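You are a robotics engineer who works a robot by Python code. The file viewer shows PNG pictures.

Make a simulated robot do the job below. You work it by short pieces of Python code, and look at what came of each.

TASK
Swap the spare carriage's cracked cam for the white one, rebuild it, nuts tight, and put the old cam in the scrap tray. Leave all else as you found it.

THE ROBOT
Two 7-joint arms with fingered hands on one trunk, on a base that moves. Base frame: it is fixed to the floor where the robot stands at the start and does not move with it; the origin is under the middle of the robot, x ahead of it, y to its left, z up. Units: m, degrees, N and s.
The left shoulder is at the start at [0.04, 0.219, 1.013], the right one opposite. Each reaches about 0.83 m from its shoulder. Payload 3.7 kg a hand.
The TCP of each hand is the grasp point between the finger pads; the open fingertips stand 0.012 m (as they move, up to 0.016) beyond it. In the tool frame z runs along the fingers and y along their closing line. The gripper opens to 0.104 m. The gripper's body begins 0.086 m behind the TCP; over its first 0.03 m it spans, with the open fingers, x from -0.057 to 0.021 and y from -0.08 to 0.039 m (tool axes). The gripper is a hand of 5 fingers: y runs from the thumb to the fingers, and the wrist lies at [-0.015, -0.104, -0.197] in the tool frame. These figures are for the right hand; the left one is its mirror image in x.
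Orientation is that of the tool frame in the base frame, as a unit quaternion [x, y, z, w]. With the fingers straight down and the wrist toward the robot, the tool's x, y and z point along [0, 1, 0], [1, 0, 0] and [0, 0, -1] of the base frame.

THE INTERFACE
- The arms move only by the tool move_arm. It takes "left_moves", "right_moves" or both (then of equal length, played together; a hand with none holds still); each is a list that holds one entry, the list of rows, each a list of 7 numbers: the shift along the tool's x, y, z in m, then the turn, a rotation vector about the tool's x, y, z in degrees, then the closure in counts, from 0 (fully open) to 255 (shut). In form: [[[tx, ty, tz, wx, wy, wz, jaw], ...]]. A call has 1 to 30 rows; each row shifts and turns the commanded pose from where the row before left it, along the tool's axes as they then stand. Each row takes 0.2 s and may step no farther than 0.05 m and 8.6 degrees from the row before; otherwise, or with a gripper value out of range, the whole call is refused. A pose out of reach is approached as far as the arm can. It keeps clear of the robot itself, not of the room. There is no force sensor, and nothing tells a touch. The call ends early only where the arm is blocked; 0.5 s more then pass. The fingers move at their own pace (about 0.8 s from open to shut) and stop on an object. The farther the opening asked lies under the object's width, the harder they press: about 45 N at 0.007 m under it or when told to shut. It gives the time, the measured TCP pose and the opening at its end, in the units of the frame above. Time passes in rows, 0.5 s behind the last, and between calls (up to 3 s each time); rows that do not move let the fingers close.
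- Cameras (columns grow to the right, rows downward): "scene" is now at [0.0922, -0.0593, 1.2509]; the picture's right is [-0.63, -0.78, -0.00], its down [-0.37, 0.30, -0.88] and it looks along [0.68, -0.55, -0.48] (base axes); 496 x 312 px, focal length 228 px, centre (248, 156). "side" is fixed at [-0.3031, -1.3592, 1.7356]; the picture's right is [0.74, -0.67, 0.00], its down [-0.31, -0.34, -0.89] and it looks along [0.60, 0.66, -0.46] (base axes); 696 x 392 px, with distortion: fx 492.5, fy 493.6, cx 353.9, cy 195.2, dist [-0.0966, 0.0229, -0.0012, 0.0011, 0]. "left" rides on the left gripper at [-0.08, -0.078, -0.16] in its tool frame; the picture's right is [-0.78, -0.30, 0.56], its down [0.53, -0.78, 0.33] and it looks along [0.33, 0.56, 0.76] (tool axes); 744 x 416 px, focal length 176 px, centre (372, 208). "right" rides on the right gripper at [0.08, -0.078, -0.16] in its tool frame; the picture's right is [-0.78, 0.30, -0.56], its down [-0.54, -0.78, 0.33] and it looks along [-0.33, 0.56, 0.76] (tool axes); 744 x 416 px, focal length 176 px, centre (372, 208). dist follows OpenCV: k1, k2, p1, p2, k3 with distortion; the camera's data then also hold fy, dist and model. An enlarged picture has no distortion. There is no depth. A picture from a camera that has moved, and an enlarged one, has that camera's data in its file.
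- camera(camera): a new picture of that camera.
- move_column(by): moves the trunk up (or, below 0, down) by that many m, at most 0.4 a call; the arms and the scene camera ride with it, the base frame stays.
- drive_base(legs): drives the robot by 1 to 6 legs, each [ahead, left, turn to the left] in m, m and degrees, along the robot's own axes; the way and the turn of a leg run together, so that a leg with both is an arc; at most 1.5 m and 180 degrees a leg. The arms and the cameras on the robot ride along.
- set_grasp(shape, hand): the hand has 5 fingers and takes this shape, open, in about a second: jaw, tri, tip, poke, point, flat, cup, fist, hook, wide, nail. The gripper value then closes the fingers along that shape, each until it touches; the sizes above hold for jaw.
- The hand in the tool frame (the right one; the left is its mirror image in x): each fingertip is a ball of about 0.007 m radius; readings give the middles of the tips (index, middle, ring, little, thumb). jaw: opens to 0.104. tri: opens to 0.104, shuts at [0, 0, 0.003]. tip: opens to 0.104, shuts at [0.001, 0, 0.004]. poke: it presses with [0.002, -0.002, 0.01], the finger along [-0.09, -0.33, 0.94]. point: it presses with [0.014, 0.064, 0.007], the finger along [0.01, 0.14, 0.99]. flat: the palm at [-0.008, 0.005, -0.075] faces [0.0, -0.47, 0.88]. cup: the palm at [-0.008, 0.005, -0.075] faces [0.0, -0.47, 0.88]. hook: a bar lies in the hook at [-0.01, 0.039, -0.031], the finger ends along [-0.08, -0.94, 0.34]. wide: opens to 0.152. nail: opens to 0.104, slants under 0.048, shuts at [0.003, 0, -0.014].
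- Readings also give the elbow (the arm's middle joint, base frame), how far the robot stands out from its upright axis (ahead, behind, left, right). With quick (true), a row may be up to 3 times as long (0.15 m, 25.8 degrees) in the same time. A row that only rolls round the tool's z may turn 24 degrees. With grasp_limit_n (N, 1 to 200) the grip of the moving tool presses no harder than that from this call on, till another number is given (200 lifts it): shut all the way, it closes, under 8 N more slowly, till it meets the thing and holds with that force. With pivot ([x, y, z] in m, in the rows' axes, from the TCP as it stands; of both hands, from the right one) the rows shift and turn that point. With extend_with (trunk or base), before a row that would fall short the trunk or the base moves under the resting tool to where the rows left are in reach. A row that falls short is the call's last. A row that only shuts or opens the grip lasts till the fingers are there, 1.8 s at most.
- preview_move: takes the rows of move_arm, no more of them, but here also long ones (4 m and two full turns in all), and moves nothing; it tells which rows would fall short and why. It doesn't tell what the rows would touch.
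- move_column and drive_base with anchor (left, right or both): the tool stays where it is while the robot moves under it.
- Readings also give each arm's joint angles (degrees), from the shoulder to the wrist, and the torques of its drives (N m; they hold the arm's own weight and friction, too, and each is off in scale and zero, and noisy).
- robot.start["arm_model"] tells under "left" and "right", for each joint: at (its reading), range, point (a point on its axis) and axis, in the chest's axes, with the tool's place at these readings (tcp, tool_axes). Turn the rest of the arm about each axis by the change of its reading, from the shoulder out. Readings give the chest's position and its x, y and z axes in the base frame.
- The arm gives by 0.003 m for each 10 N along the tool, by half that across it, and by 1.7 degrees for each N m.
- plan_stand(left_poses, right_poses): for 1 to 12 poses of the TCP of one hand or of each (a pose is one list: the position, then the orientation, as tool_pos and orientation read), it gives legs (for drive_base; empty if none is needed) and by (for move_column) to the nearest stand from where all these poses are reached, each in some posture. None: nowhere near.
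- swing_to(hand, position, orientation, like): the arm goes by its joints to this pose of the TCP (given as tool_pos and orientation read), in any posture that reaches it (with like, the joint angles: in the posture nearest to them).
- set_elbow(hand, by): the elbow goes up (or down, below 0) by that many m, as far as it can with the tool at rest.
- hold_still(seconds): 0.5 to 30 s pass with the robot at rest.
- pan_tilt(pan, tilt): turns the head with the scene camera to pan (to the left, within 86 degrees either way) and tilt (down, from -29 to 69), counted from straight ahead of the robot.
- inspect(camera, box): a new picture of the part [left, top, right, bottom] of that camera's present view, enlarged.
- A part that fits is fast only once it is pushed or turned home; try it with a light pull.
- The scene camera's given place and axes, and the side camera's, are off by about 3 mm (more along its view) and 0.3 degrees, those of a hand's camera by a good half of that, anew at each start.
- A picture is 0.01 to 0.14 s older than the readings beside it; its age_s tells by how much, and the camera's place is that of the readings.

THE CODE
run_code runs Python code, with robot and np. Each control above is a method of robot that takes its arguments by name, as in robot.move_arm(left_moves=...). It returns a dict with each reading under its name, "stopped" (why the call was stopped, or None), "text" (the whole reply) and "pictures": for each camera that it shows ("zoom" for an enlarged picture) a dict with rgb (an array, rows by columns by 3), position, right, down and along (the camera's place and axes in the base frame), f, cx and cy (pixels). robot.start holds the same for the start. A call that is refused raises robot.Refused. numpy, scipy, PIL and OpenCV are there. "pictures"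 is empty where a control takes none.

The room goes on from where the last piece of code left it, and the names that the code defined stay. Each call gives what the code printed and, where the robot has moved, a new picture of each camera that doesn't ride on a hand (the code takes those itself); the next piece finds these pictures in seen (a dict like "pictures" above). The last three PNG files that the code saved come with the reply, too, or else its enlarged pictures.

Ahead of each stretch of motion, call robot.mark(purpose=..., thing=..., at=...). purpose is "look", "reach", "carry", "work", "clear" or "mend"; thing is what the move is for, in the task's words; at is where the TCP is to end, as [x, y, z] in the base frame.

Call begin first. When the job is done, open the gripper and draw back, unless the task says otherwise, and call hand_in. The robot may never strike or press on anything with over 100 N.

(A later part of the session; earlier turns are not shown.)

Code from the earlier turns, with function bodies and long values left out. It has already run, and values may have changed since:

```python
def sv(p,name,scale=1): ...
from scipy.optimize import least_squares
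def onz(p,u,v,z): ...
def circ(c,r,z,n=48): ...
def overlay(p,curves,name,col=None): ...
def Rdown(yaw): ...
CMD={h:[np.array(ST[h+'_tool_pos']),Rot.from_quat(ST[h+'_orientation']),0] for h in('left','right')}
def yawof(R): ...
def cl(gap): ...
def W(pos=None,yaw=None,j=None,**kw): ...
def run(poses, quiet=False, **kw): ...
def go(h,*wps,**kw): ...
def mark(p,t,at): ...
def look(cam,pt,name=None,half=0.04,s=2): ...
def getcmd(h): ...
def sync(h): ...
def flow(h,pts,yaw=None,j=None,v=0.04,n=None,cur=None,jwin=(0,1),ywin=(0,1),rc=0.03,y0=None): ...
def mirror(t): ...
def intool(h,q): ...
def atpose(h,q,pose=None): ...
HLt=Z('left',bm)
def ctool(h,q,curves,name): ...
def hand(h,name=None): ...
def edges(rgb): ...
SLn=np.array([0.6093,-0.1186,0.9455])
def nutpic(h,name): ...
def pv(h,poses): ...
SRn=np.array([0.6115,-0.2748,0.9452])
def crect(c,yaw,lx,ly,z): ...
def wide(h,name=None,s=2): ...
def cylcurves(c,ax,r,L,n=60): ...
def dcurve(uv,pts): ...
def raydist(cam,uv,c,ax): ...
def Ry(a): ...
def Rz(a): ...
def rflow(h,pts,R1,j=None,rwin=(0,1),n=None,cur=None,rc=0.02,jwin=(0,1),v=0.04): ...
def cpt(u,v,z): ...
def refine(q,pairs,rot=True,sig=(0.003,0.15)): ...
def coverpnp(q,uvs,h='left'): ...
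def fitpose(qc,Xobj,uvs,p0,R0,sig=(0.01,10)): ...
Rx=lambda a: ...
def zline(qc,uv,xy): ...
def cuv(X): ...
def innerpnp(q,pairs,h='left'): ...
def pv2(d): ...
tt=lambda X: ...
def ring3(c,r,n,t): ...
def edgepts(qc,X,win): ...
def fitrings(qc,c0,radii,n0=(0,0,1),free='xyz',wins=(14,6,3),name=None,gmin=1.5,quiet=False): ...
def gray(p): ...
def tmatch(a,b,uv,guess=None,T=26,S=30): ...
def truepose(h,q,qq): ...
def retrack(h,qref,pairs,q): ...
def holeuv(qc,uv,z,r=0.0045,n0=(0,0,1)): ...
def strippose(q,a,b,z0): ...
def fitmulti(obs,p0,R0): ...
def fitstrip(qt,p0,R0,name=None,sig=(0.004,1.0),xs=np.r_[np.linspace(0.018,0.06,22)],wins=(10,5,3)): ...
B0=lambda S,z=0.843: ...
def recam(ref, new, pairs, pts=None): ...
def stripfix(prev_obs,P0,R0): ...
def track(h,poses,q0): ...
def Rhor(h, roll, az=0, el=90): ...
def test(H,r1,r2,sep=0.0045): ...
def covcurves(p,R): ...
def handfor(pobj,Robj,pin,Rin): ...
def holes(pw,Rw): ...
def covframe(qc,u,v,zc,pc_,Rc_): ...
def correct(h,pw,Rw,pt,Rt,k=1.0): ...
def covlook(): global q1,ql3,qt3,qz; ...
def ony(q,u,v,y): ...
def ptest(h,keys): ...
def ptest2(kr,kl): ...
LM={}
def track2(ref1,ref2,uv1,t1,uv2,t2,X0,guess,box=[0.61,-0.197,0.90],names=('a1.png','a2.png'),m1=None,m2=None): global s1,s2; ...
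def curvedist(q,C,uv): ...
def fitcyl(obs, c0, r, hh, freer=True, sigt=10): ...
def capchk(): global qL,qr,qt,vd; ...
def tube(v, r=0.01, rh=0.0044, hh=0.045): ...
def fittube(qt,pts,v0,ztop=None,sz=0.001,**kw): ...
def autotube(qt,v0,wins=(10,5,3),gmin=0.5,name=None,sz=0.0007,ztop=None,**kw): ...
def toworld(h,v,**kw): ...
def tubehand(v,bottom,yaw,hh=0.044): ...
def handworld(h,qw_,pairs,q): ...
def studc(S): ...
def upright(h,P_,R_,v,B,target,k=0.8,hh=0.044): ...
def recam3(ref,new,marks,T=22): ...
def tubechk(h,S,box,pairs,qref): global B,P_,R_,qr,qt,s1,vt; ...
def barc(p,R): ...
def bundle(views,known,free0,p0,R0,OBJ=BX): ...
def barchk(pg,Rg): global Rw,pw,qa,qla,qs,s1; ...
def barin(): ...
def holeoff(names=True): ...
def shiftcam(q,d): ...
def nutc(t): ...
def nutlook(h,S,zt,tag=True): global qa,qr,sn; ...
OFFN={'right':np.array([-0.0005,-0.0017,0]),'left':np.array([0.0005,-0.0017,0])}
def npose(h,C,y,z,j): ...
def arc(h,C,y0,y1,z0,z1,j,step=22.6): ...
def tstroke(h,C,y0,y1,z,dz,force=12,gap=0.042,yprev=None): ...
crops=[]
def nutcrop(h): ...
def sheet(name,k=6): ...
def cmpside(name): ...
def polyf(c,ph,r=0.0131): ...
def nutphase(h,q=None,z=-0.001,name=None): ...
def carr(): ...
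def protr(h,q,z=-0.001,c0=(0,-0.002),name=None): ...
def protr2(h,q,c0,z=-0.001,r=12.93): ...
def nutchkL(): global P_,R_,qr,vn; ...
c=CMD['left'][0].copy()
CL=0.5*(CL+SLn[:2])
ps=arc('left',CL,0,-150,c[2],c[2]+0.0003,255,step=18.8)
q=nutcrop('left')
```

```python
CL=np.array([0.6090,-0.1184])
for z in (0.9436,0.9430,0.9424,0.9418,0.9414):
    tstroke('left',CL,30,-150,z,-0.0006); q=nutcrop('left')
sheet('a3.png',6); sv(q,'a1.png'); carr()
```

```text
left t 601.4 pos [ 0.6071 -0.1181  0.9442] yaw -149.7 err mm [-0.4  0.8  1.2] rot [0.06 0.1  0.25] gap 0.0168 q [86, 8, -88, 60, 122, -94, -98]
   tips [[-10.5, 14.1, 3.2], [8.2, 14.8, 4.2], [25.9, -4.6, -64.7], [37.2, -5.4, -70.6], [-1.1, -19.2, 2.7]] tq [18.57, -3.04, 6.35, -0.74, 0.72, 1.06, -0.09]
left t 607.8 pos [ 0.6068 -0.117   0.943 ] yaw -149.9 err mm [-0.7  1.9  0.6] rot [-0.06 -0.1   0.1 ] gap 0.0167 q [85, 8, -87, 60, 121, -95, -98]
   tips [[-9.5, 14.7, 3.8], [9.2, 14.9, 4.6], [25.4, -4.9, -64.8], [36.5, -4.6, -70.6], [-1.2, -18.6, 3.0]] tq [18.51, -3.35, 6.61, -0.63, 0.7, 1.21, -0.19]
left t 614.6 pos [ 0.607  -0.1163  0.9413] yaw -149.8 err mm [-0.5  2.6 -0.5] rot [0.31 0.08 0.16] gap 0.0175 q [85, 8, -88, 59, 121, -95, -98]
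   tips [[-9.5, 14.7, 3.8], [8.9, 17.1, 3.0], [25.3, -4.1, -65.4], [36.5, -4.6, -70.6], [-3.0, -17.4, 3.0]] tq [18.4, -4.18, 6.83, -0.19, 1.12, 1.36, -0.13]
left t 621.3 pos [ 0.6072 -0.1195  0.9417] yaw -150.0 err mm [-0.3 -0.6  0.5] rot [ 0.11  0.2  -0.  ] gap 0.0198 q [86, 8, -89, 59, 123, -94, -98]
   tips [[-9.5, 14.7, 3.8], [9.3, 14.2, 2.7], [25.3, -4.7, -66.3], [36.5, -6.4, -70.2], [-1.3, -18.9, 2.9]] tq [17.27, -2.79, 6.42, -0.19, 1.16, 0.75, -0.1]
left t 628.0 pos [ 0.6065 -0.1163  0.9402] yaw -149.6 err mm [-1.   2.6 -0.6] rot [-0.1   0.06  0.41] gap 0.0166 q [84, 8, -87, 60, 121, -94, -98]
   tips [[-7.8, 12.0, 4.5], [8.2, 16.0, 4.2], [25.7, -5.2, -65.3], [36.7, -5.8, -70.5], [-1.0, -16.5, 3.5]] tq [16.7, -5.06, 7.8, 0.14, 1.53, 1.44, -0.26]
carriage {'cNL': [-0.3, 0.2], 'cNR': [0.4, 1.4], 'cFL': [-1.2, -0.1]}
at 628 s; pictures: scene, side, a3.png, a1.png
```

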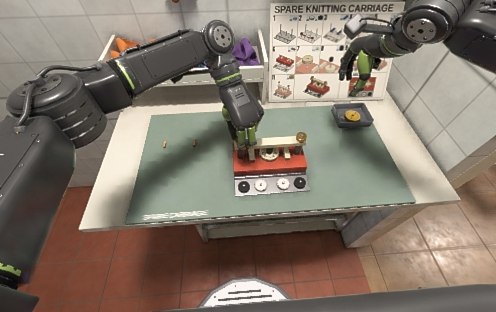

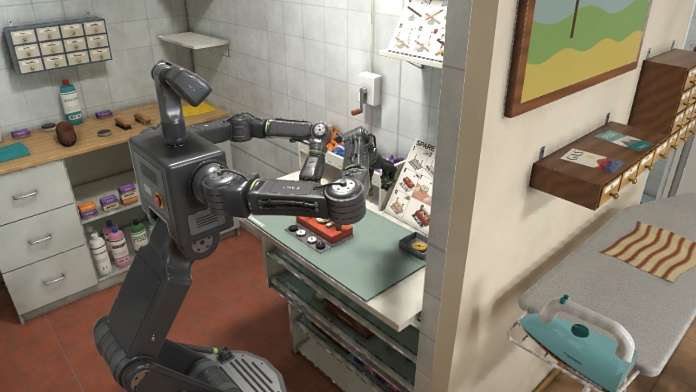

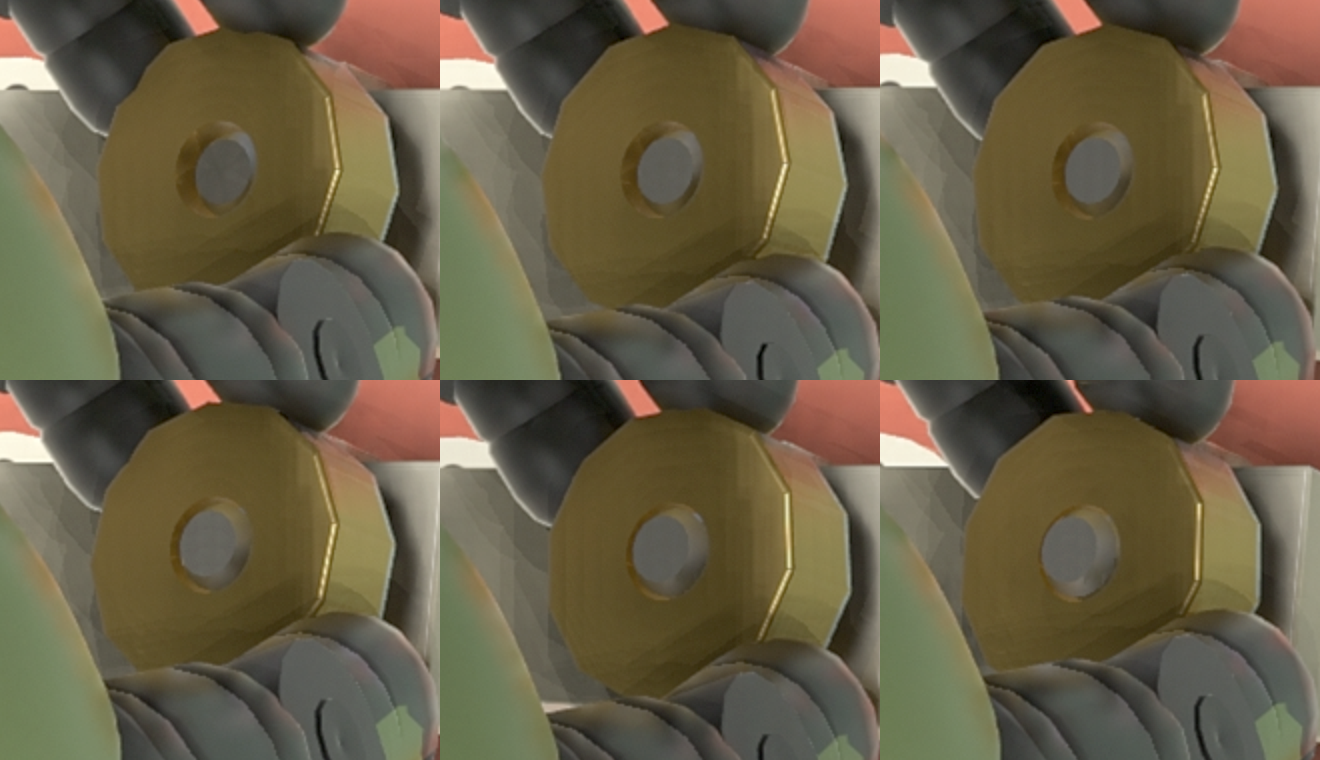

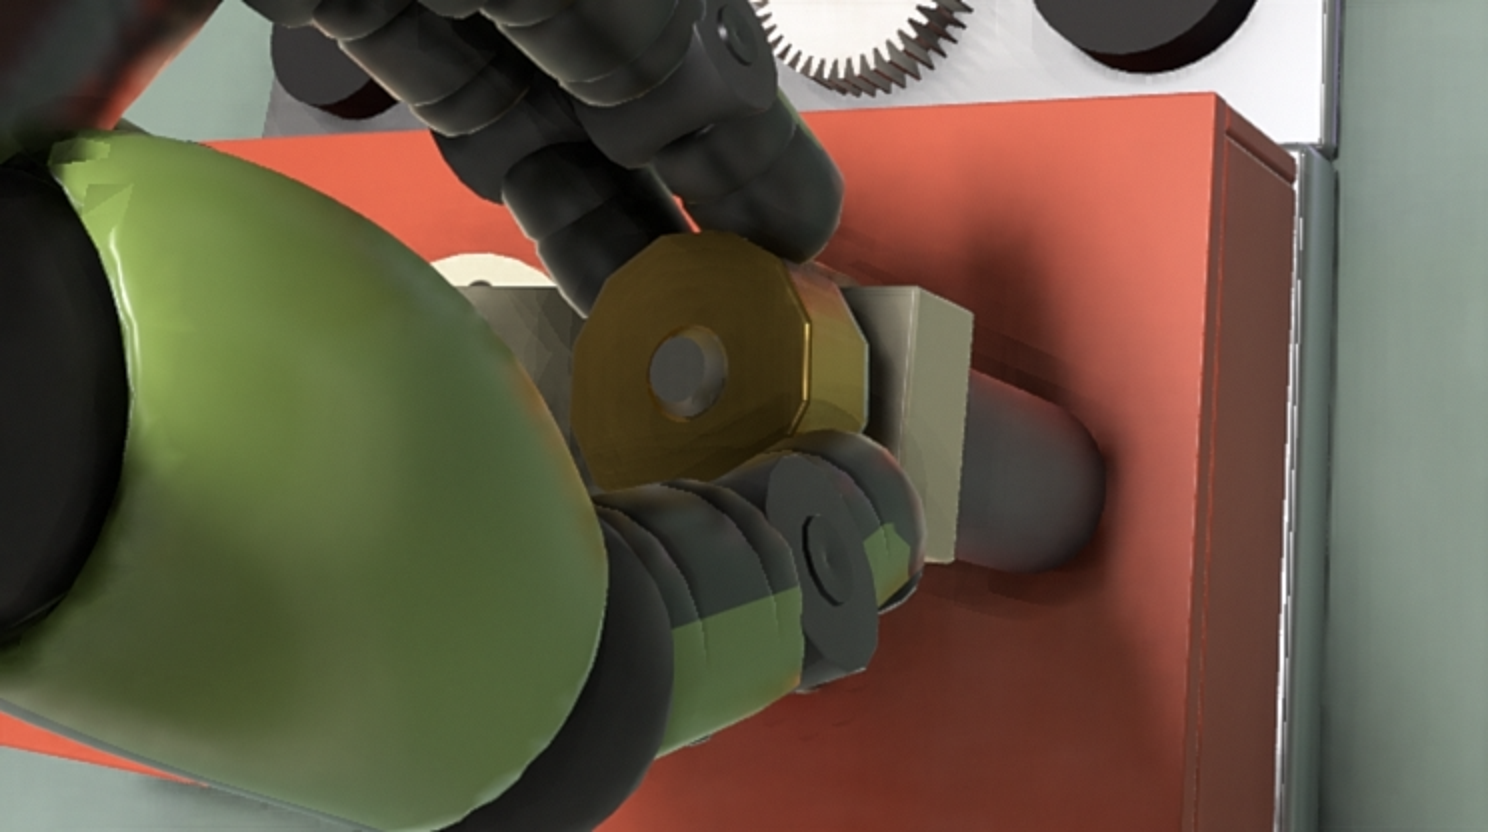

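```python
def prot(h,q=None):
    q=q or hand(h); qt=intool(h,q)
    a=q['rgb'].astype(float); 
    # coarse centre from the grey stud top inside the brass
    cx=(700,375) if h=='left' else (790,390)
    sub=a[cx[1]-70:cx[1]+70,cx[0]-70:cx[0]+70]; m=(sub[...,2]>0.8*sub[...,0])
    yy,xx=np.nonzero(m); u,v=xx.mean()+cx[0]-70,yy.mean()+cx[1]-70
    c=onz(qt,u,v,-0.002)[:2]; protr2(h,q,c,z=-0.001); return c
prot('left',q); prot('left',HLt)
tstroke('left',CL,30,-150,0.9414,-0.0004); q=nutcrop('left'); prot('left',q); sv(q,'a1.png')
```

```text
nut [5.25 1.46 8.95] inl 77 / 162 protrusion 1.44 res 2.1
nut [ 3.1  -0.11 29.76] inl 125 / 167 protrusion 2.54 res 0.93
left t 635.2 pos [ 0.6087 -0.1199  0.9399] yaw -149.7 err mm [ 1.2 -1.  -1.1] rot [-0.47 -0.13  0.25] gap 0.0193 q [85, 8, -89, 60, 122, -93, -98]
   tips [[-8.3, 14.2, 4.2], [9.3, 13.4, 2.5], [25.7, -4.4, -66.1], [37.3, -4.6, -70.0], [-1.3, -19.1, 3.2]] tq [16.65, -3.5, 6.72, 0.46, 1.31, 0.81, -0.18]
nut [ 1.49 -0.51 -1.55] inl 70 / 167 protrusion 1.95 res 0.63
at 635 s; pictures: scene, side, a1.png
```

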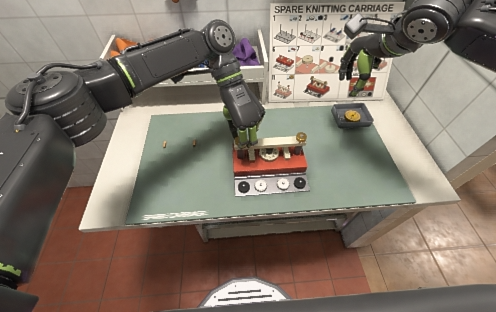

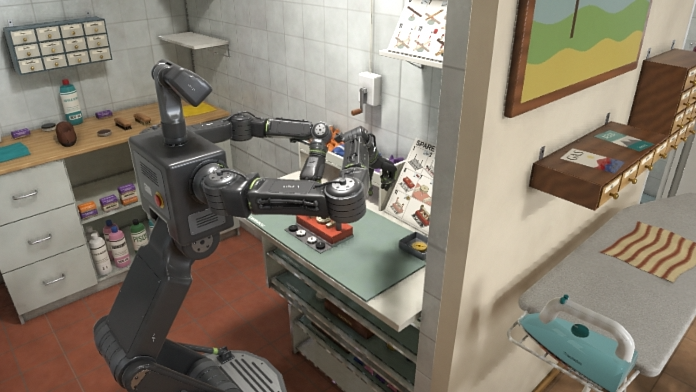

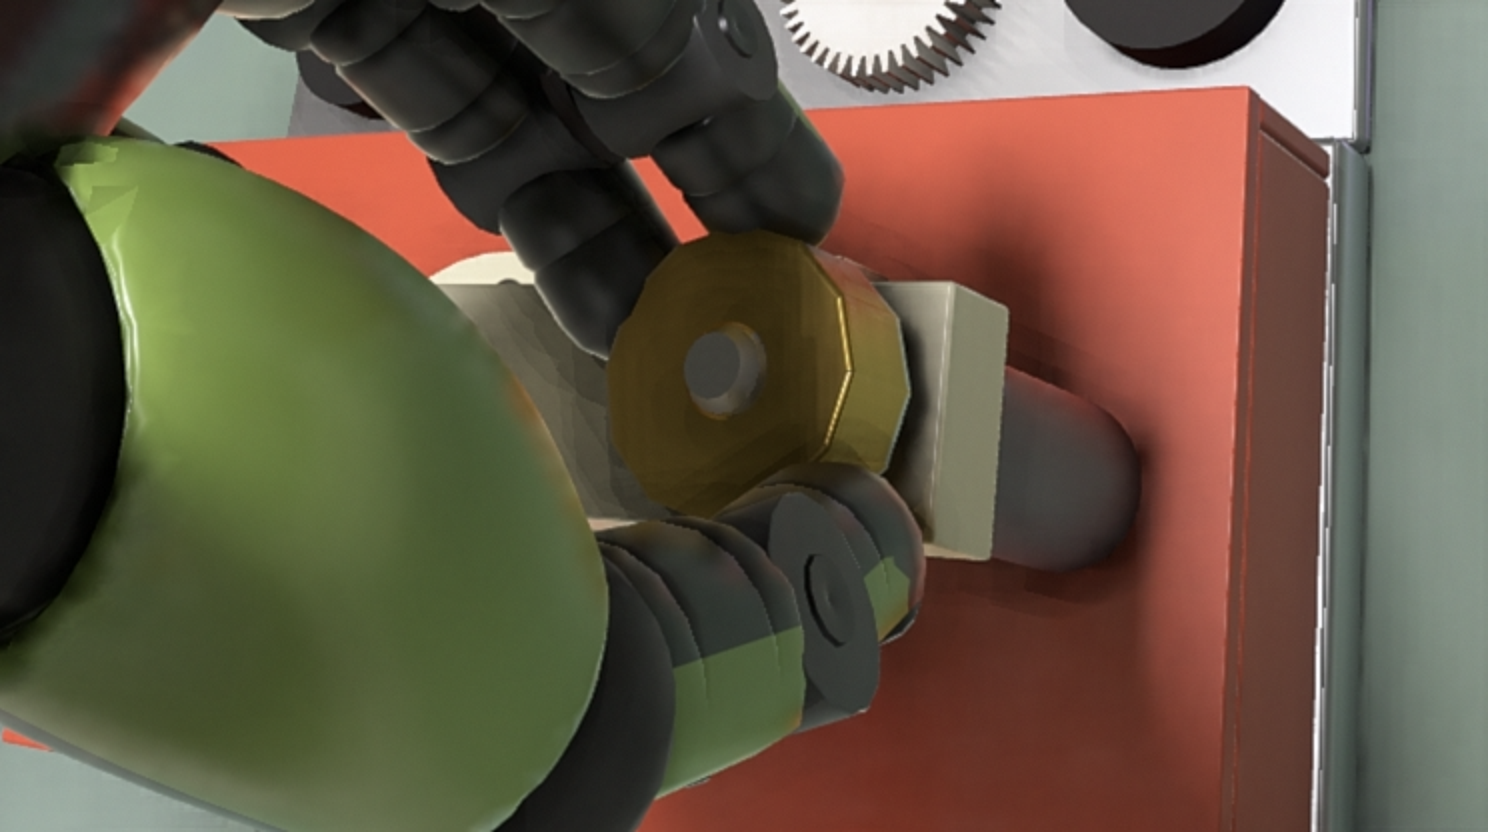

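```python
def phase2(h,name=None):
    q=hand(h); qt=intool(h,q); a=q['rgb'].astype(float); cx=(700,375) if h=='left' else (790,390)
    sub=a[cx[1]-80:cx[1]+80,cx[0]-80:cx[0]+80]; m=(sub[...,2]>0.8*sub[...,0])
    yy,xx=np.nonzero(m); z=-0.002; c=onz(qt,xx.mean()+cx[0]-80,yy.mean()+cx[1]-80,z-0.001); c[2]=z
    v0=fitrings(qt,c,[0.0128],free='xy',wins=(10,6),gmin=0.8,quiet=True)
    e,nr,w=edgepts(qt,ring3(v0[:3],0.0128,np.array([0,0,1.]),np.linspace(0,2*np.pi,240,endpoint=False)),7)
    P=np.array([onz(qt,u,v,z) for u,v in e[w>1.0]]); best=None
    for ph in range(0,30,5):
        def f(u):
            d=P[:,:2]-u[:2]*1e-3; a=np.degrees(np.arctan2(d[:,1],d[:,0])); b=(a-u[2])%30-15
            return (np.linalg.norm(d,axis=1)*np.cos(np.radians(b))*1e3-u[3])/0.06
        s=least_squares(f,[v0[0]*1e3,v0[1]*1e3,ph,12.8],loss='cauchy')
        if best is None or s.cost<best.cost: best=s
    u=best.x; ph=u[2]%30; yw=yawof(CMD[h][1])
    print('   centre',u[:2].round(1),'phase %.1f'%ph,'r %.2f'%u[3],'inl',int((np.abs(best.fun)<2).sum()),'/',len(P),' hand yaw %.0f'%yw,' world phase %.1f'%((yw-ph)%30))
    if name: overlay(qt,[polyf([u[0]*1e-3,u[1]*1e-3,z],ph,u[3]*1e-3/np.cos(np.radians(15)))],name)
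    return ph
h='left'; p=CMD[h]; z=0.9415; phase2(h)
ps=[[p[0],p[1],cl(0.042)]]+arc(h,CL,-150,30,p[0][2],z,cl(0.042)); ps+=[[ps[-1][0],ps[-1][1],255]]+arc(h,CL,30,-110,z,z,255)
run({h:ps},grasp_limit_n=14); ph0=phase2(h,'a1.png'); y=-110
while y>-149:
    run({h:arc(h,CL,y,y-20,z,z,255,step=10.1)}); y-=20
    ph=phase2(h,'a2.png'); lag=(ph0-ph+6)%30-6; print('lag',round(lag,1)); ph0=ph
    if lag>14: break
prot('left')
```

```text
centre [ 1.  -0.9] phase 28.9 r 12.82 inl 93 / 198  hand yaw -150  world phase 1.1
left t 641.6 pos [ 0.6065 -0.1186  0.9416] yaw -109.9 err mm [-1.7  1.2  0.1] rot [0.36 0.05 0.08] gap 0.0169 q [85, 23, -89, 82, 116, -66, -58]
   tips [[-9.0, 11.0, 2.9], [8.8, 17.5, 3.4], [24.8, -5.1, -65.8], [36.6, -5.0, -70.9], [-3.1, -15.7, 3.1]] tq [17.78, -2.6, 9.06, 0.01, 0.7, 2.27, -0.16]
   centre [5.  0.5] phase 6.9 r 12.72 inl 84 / 188  hand yaw -110  world phase 3.1
left t 642.5 pos [ 0.6077 -0.1167  0.941 ] yaw -129.6 err mm [-0.   2.7 -0.5] rot [0.12 0.32 0.38] gap 0.0169 q [85, 16, -88, 70, 121, -80, -79]
   tips [[-9.0, 11.0, 2.9], [8.0, 16.6, 3.9], [25.9, -3.4, -64.9], [36.6, -5.0, -70.9], [-1.7, -16.6, 2.9]] tq [18.01, -5.03, 8.47, 0.07, 1.96, 1.87, -0.08]
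   centre [5.  0.1] phase 9.2 r 12.84 inl 99 / 181  hand yaw -130  world phase 10.8
lag -2.3
left t 643.5 pos [ 0.6084 -0.1156  0.9407] yaw -149.8 err mm [ 0.9  3.3 -0.8] rot [ 0.51 -0.03  0.16] gap 0.0169 q [85, 8, -88, 59, 121, -94, -98]
   tips [[-9.0, 11.0, 2.9], [8.0, 16.6, 3.9], [25.9, -3.4, -64.9], [36.6, -5.0, -70.9], [-1.0, -16.7, 3.6]] tq [16.92, -5.69, 8.31, 1.7, 2.14, 1.52, -0.31]
   centre [ 5.9 -0.7] phase 8.6 r 12.72 inl 48 / 159  hand yaw -150  world phase 21.4
lag 0.6
nut [ 6.02  0.79 11.47] inl 57 / 155 protrusion 2.37 res 0.37
at 644 s; pictures: scene, side, a1.png, a2.png
```

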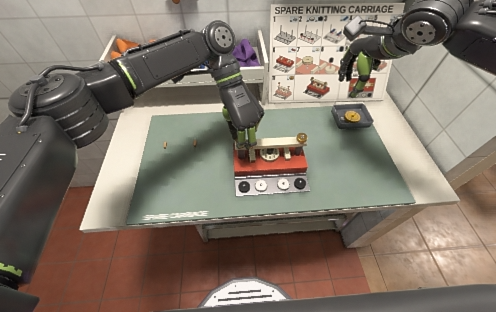

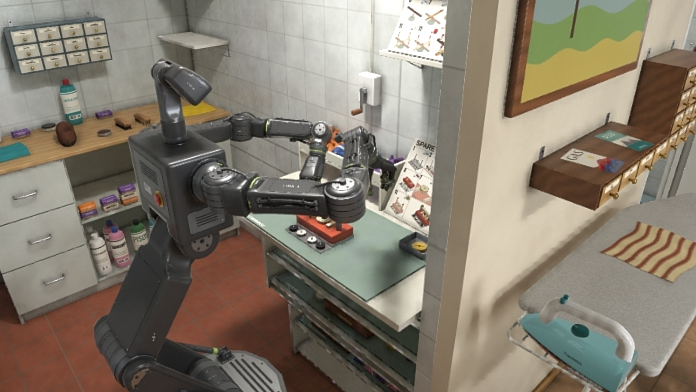

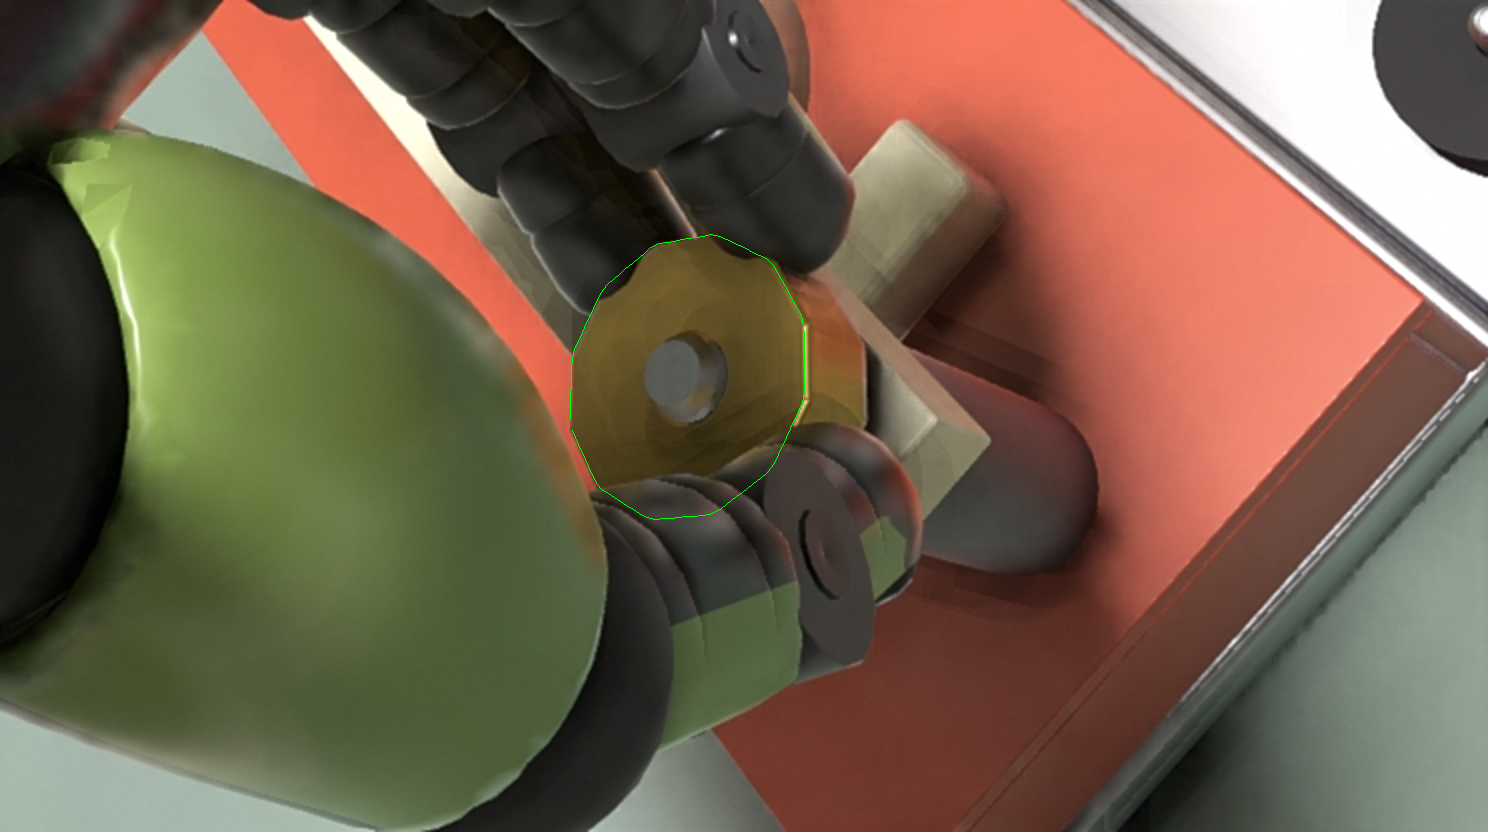

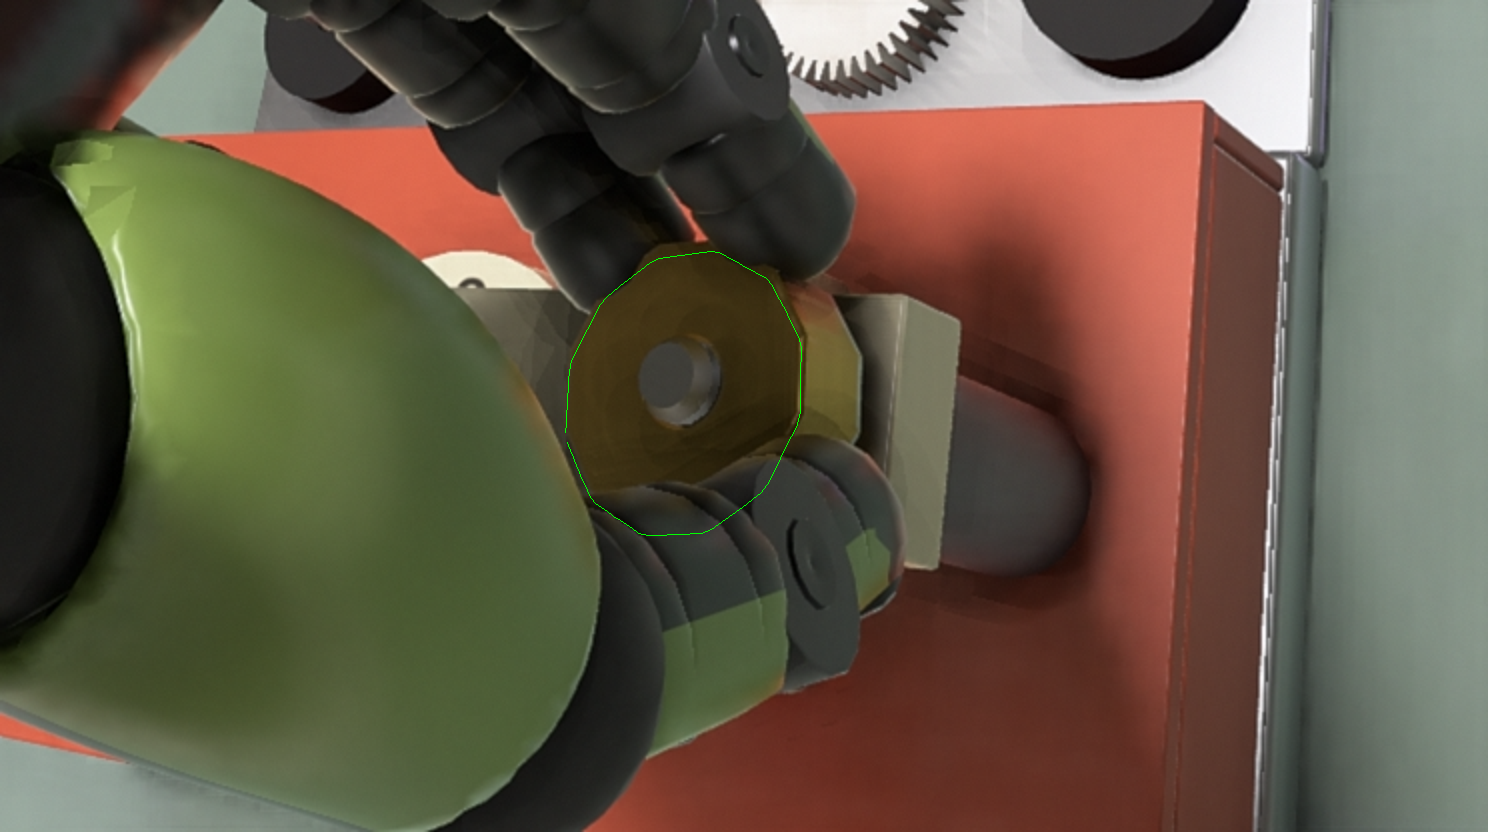

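```python
p=CMD[h]; z=0.9415
ps=[[p[0],p[1],cl(0.042)]]+arc(h,CL,-150,20,p[0][2],z,cl(0.042)); ps+=[[ps[-1][0],ps[-1][1],255]]+arc(h,CL,20,-10,z,z,255,step=15.1)
run({h:ps},grasp_limit_n=14); ph0=phase2(h,'a1.png'); y=-10; carr()
while y>-149:
    run({h:arc(h,CL,y,y-20,z,z,255,step=10.1)}); y-=20
    ph=phase2(h,'a2.png'); lag=(ph0-ph+6)%30-6; print('lag',round(lag,1)); ph0=ph
    if lag>12: break
prot('left'); carr()
```

```text
left t 648.8 pos [ 0.61   -0.1206  0.942 ] yaw -10.1 err mm [-0.5 -1.6  0.5] rot [ 0.4  -0.12 -0.14] gap 0.0176 q [95, 20, -102, 111, 53, -76, 89]
   tips [[-8.7, 15.3, 3.9], [7.9, 16.1, 4.4], [24.5, -6.0, -62.4], [36.4, -8.3, -68.7], [-1.0, -16.7, 3.6]] tq [15.35, -1.81, 7.53, 0.27, -0.73, 0.87, 0.15]
   centre [1.2 0.4] phase 24.7 r 12.88 inl 141 / 185  hand yaw -10  world phase 25.3
carriage {'cNL': [2.2, -4.9], 'cNR': [0.2, 0.1], 'cFL': [1.3, -2.1]}
left t 649.7 pos [ 0.6097 -0.121   0.9422] yaw -30.0 err mm [-0.5 -1.5  0.7] rot [0.26 0.02 0.  ] gap 0.017 q [96, 25, -103, 112, 56, -60, 68]
   tips [[-8.7, 15.3, 3.9], [10.3, 15.5, 3.9], [24.5, -5.1, -65.0], [36.0, -5.7, -70.0], [-0.6, -18.5, 2.6]] tq [16.22, -2.76, 8.4, -0.69, -0.62, 0.99, 0.16]
   centre [ 1.8 -0. ] phase 22.1 r 12.90 inl 149 / 195  hand yaw -30  world phase 7.9
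lag 2.6
left t 650.6 pos [ 0.6097 -0.121   0.9429] yaw -49.5 err mm [-0.1 -1.2  1.4] rot [0.  0.  0.5] gap 0.0168 q [96, 28, -104, 108, 68, -47, 41]
   tips [[-9.0, 14.3, 4.2], [9.3, 14.7, 4.6], [25.3, -4.6, -66.0], [36.0, -5.7, -70.0], [-0.6, -18.5, 2.6]] tq [15.72, -2.88, 8.43, -0.31, -0.29, 1.62, 0.11]
   centre [ 1.9 -0.8] phase 19.3 r 12.88 inl 108 / 183  hand yaw -50  world phase 20.7
lag 2.8
left t 651.5 pos [ 0.6066 -0.1224  0.9421] yaw -70.0 err mm [-2.7 -2.4  0.6] rot [-0.38  0.17  0.04] gap 0.0171 q [94, 29, -102, 101, 91, -42, 2]
   tips [[-8.2, 11.1, 2.4], [9.1, 15.9, 4.0], [25.3, -4.6, -66.0], [36.0, -5.7, -70.0], [-2.6, -17.7, 2.5]] tq [17.05, -1.22, 9.62, -3.49, -0.79, 1.57, -0.17]
   centre [ 5.1 -1.8] phase 0.5 r 12.53 inl 89 / 166  hand yaw -70  world phase 19.5
lag 18.9
nut [ 5.33 -1.42  0.89] inl 104 / 135 protrusion 2.89 res 0.69
carriage {'cNR': [0.4, 0.7]}
at 651 s; pictures: scene, side, a1.png, a2.png
```

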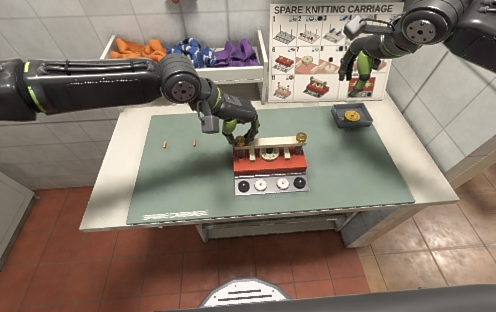

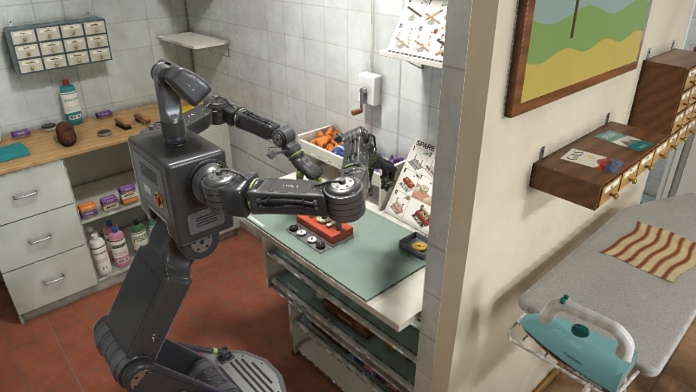

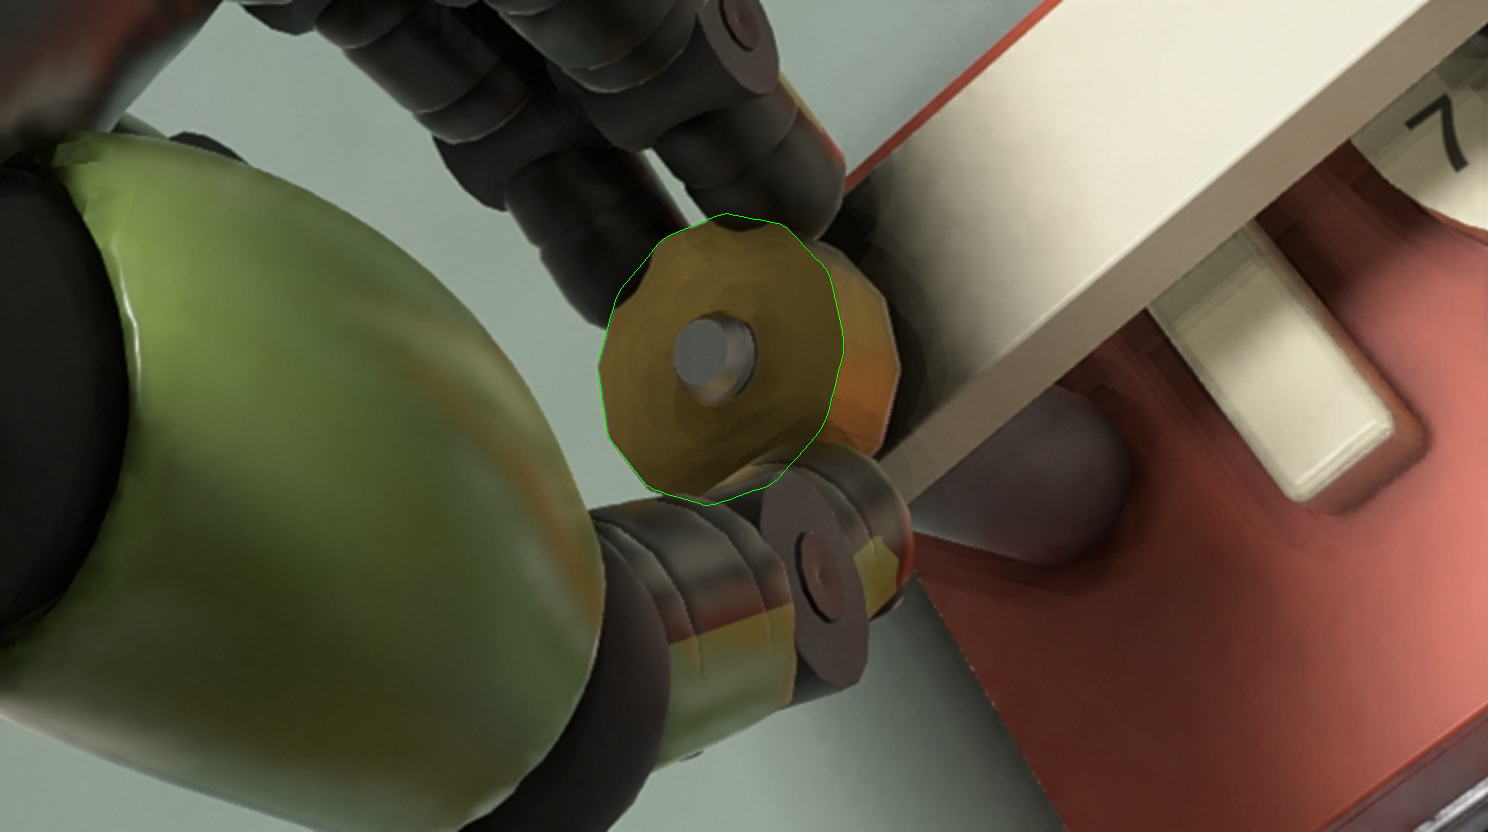

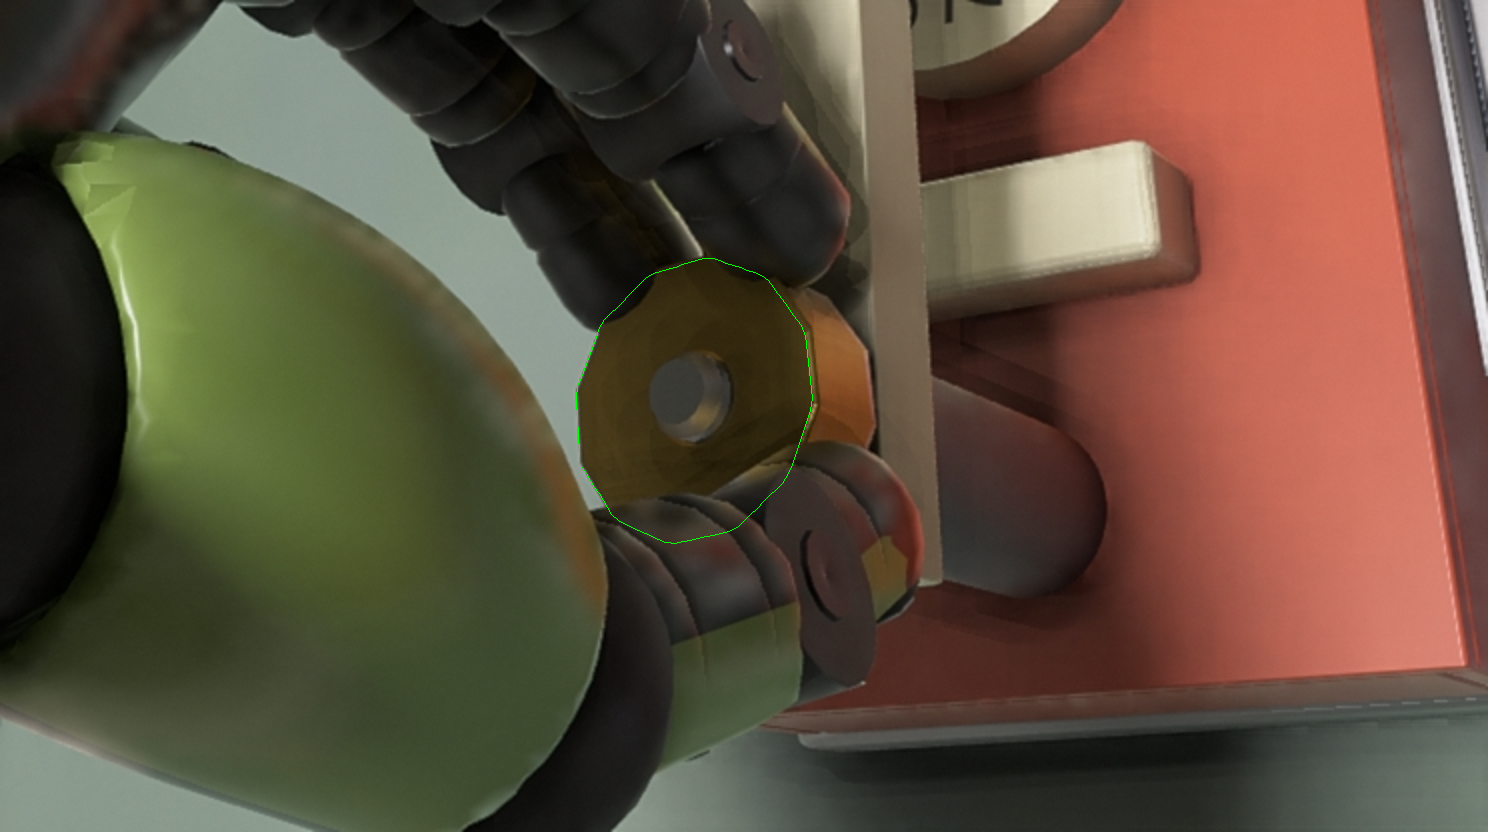

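```python
s=shiftcam(look('scene',[0.61,-0.197,0.90],None,half=0.1),[-0.0006,0.0006,-0.0015])
vs=fitrings(s,SLn+[0.001,-0.001,0],[0.003],free='xy',wins=(8,4,3),gmin=1.0); vr=fitrings(s,SRn+[0,0,0],[0.003],free='xy',wins=(8,4,3),gmin=1.0)
overlay(s,[circ(vs,0.003,vs[2]),circ(vr,0.003,vr[2])]+[circ(LM[k],0.001,0.872) for k in ('cNL','cNR','cFL')],'a3.png')
print((vs[:3]-SLn)*1000,(vr[:3]-SRn)*1000)
d=np.clip(vs[:2]-SLn[:2],-0.002,0.002); CL=np.array([0.6090,-0.1184])+0.7*d; print(CL)
p=CMD[h]; z=0.9412
ps=[[p[0],p[1],cl(0.04)]]+arc(h,CL,-70,0,p[0][2],z,cl(0.04),step=17.6); ps+=[[ps[-1][0],ps[-1][1],255]]+arc(h,CL,0,-20,z,z,255,step=10.1)
run({h:ps},grasp_limit_n=24); ph0=phase2(h,'a1.png'); y=-20
for i in range(4):
    run({h:arc(h,CL,y,y-15,z,z,255,step=7.6)}); y-=15
    ph=phase2(h,'a2.png'); lag=(ph0-ph+7)%30-7; print('lag',round(lag,1)); ph0=ph
    if lag>11: break
prot('left')
```

```text
centre mm [ 610.9 -119.4  945.5] tilt [0. 0.] r 3.0 inl 76 / 81
centre mm [ 611.7 -275.1  945.2] tilt [0. 0.] r 3.0 inl 81 / 86
[ 1.6414414  -0.80907318  0.        ] [ 0.15681923 -0.25663882  0.        ]
[ 0.61014901 -0.11896635]
left t 655.4 pos [ 0.6111 -0.122   0.9415] yaw -19.8 err mm [-0.4 -2.2  0.3] rot [0.25 0.04 0.21] gap 0.0155 q [90, 23, -97, 111, 51, -72, 76]
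   tips [[-8.7, 13.0, 4.5], [9.5, 15.2, 3.9], [25.7, -7.0, -60.3], [35.9, -6.7, -66.3], [-2.5, -19.1, 3.6]] tq [14.75, -1.68, 7.29, 0.37, -0.7, 0.6, 0.12]
   centre [ 2.5 -1.1] phase 20.0 r 12.88 inl 129 / 174  hand yaw -20  world phase 20.0
left t 656.3 pos [ 0.6094 -0.1229  0.942 ] yaw -35.1 err mm [-1.9 -2.8  0.8] rot [-0.    0.26 -0.08] gap 0.0154 q [91, 27, -98, 110, 57, -60, 59]
   tips [[-8.4, 12.0, 3.0], [9.5, 15.2, 3.9], [24.7, -6.5, -65.5], [37.2, -6.2, -71.5], [-5.7, -16.2, 2.7]] tq [14.48, 1.06, 7.02, -1.65, -1.07, 0.17, -0.12]
   centre [ 4.3 -1.3] phase 5.6 r 12.92 inl 113 / 165  hand yaw -35  world phase 19.4
lag 14.4
nut [ 4.89 -0.74  4.78] inl 95 / 125 protrusion 2.73 res 0.32
at 656 s; pictures: scene, side, a3.png, a1.png, a2.png
```

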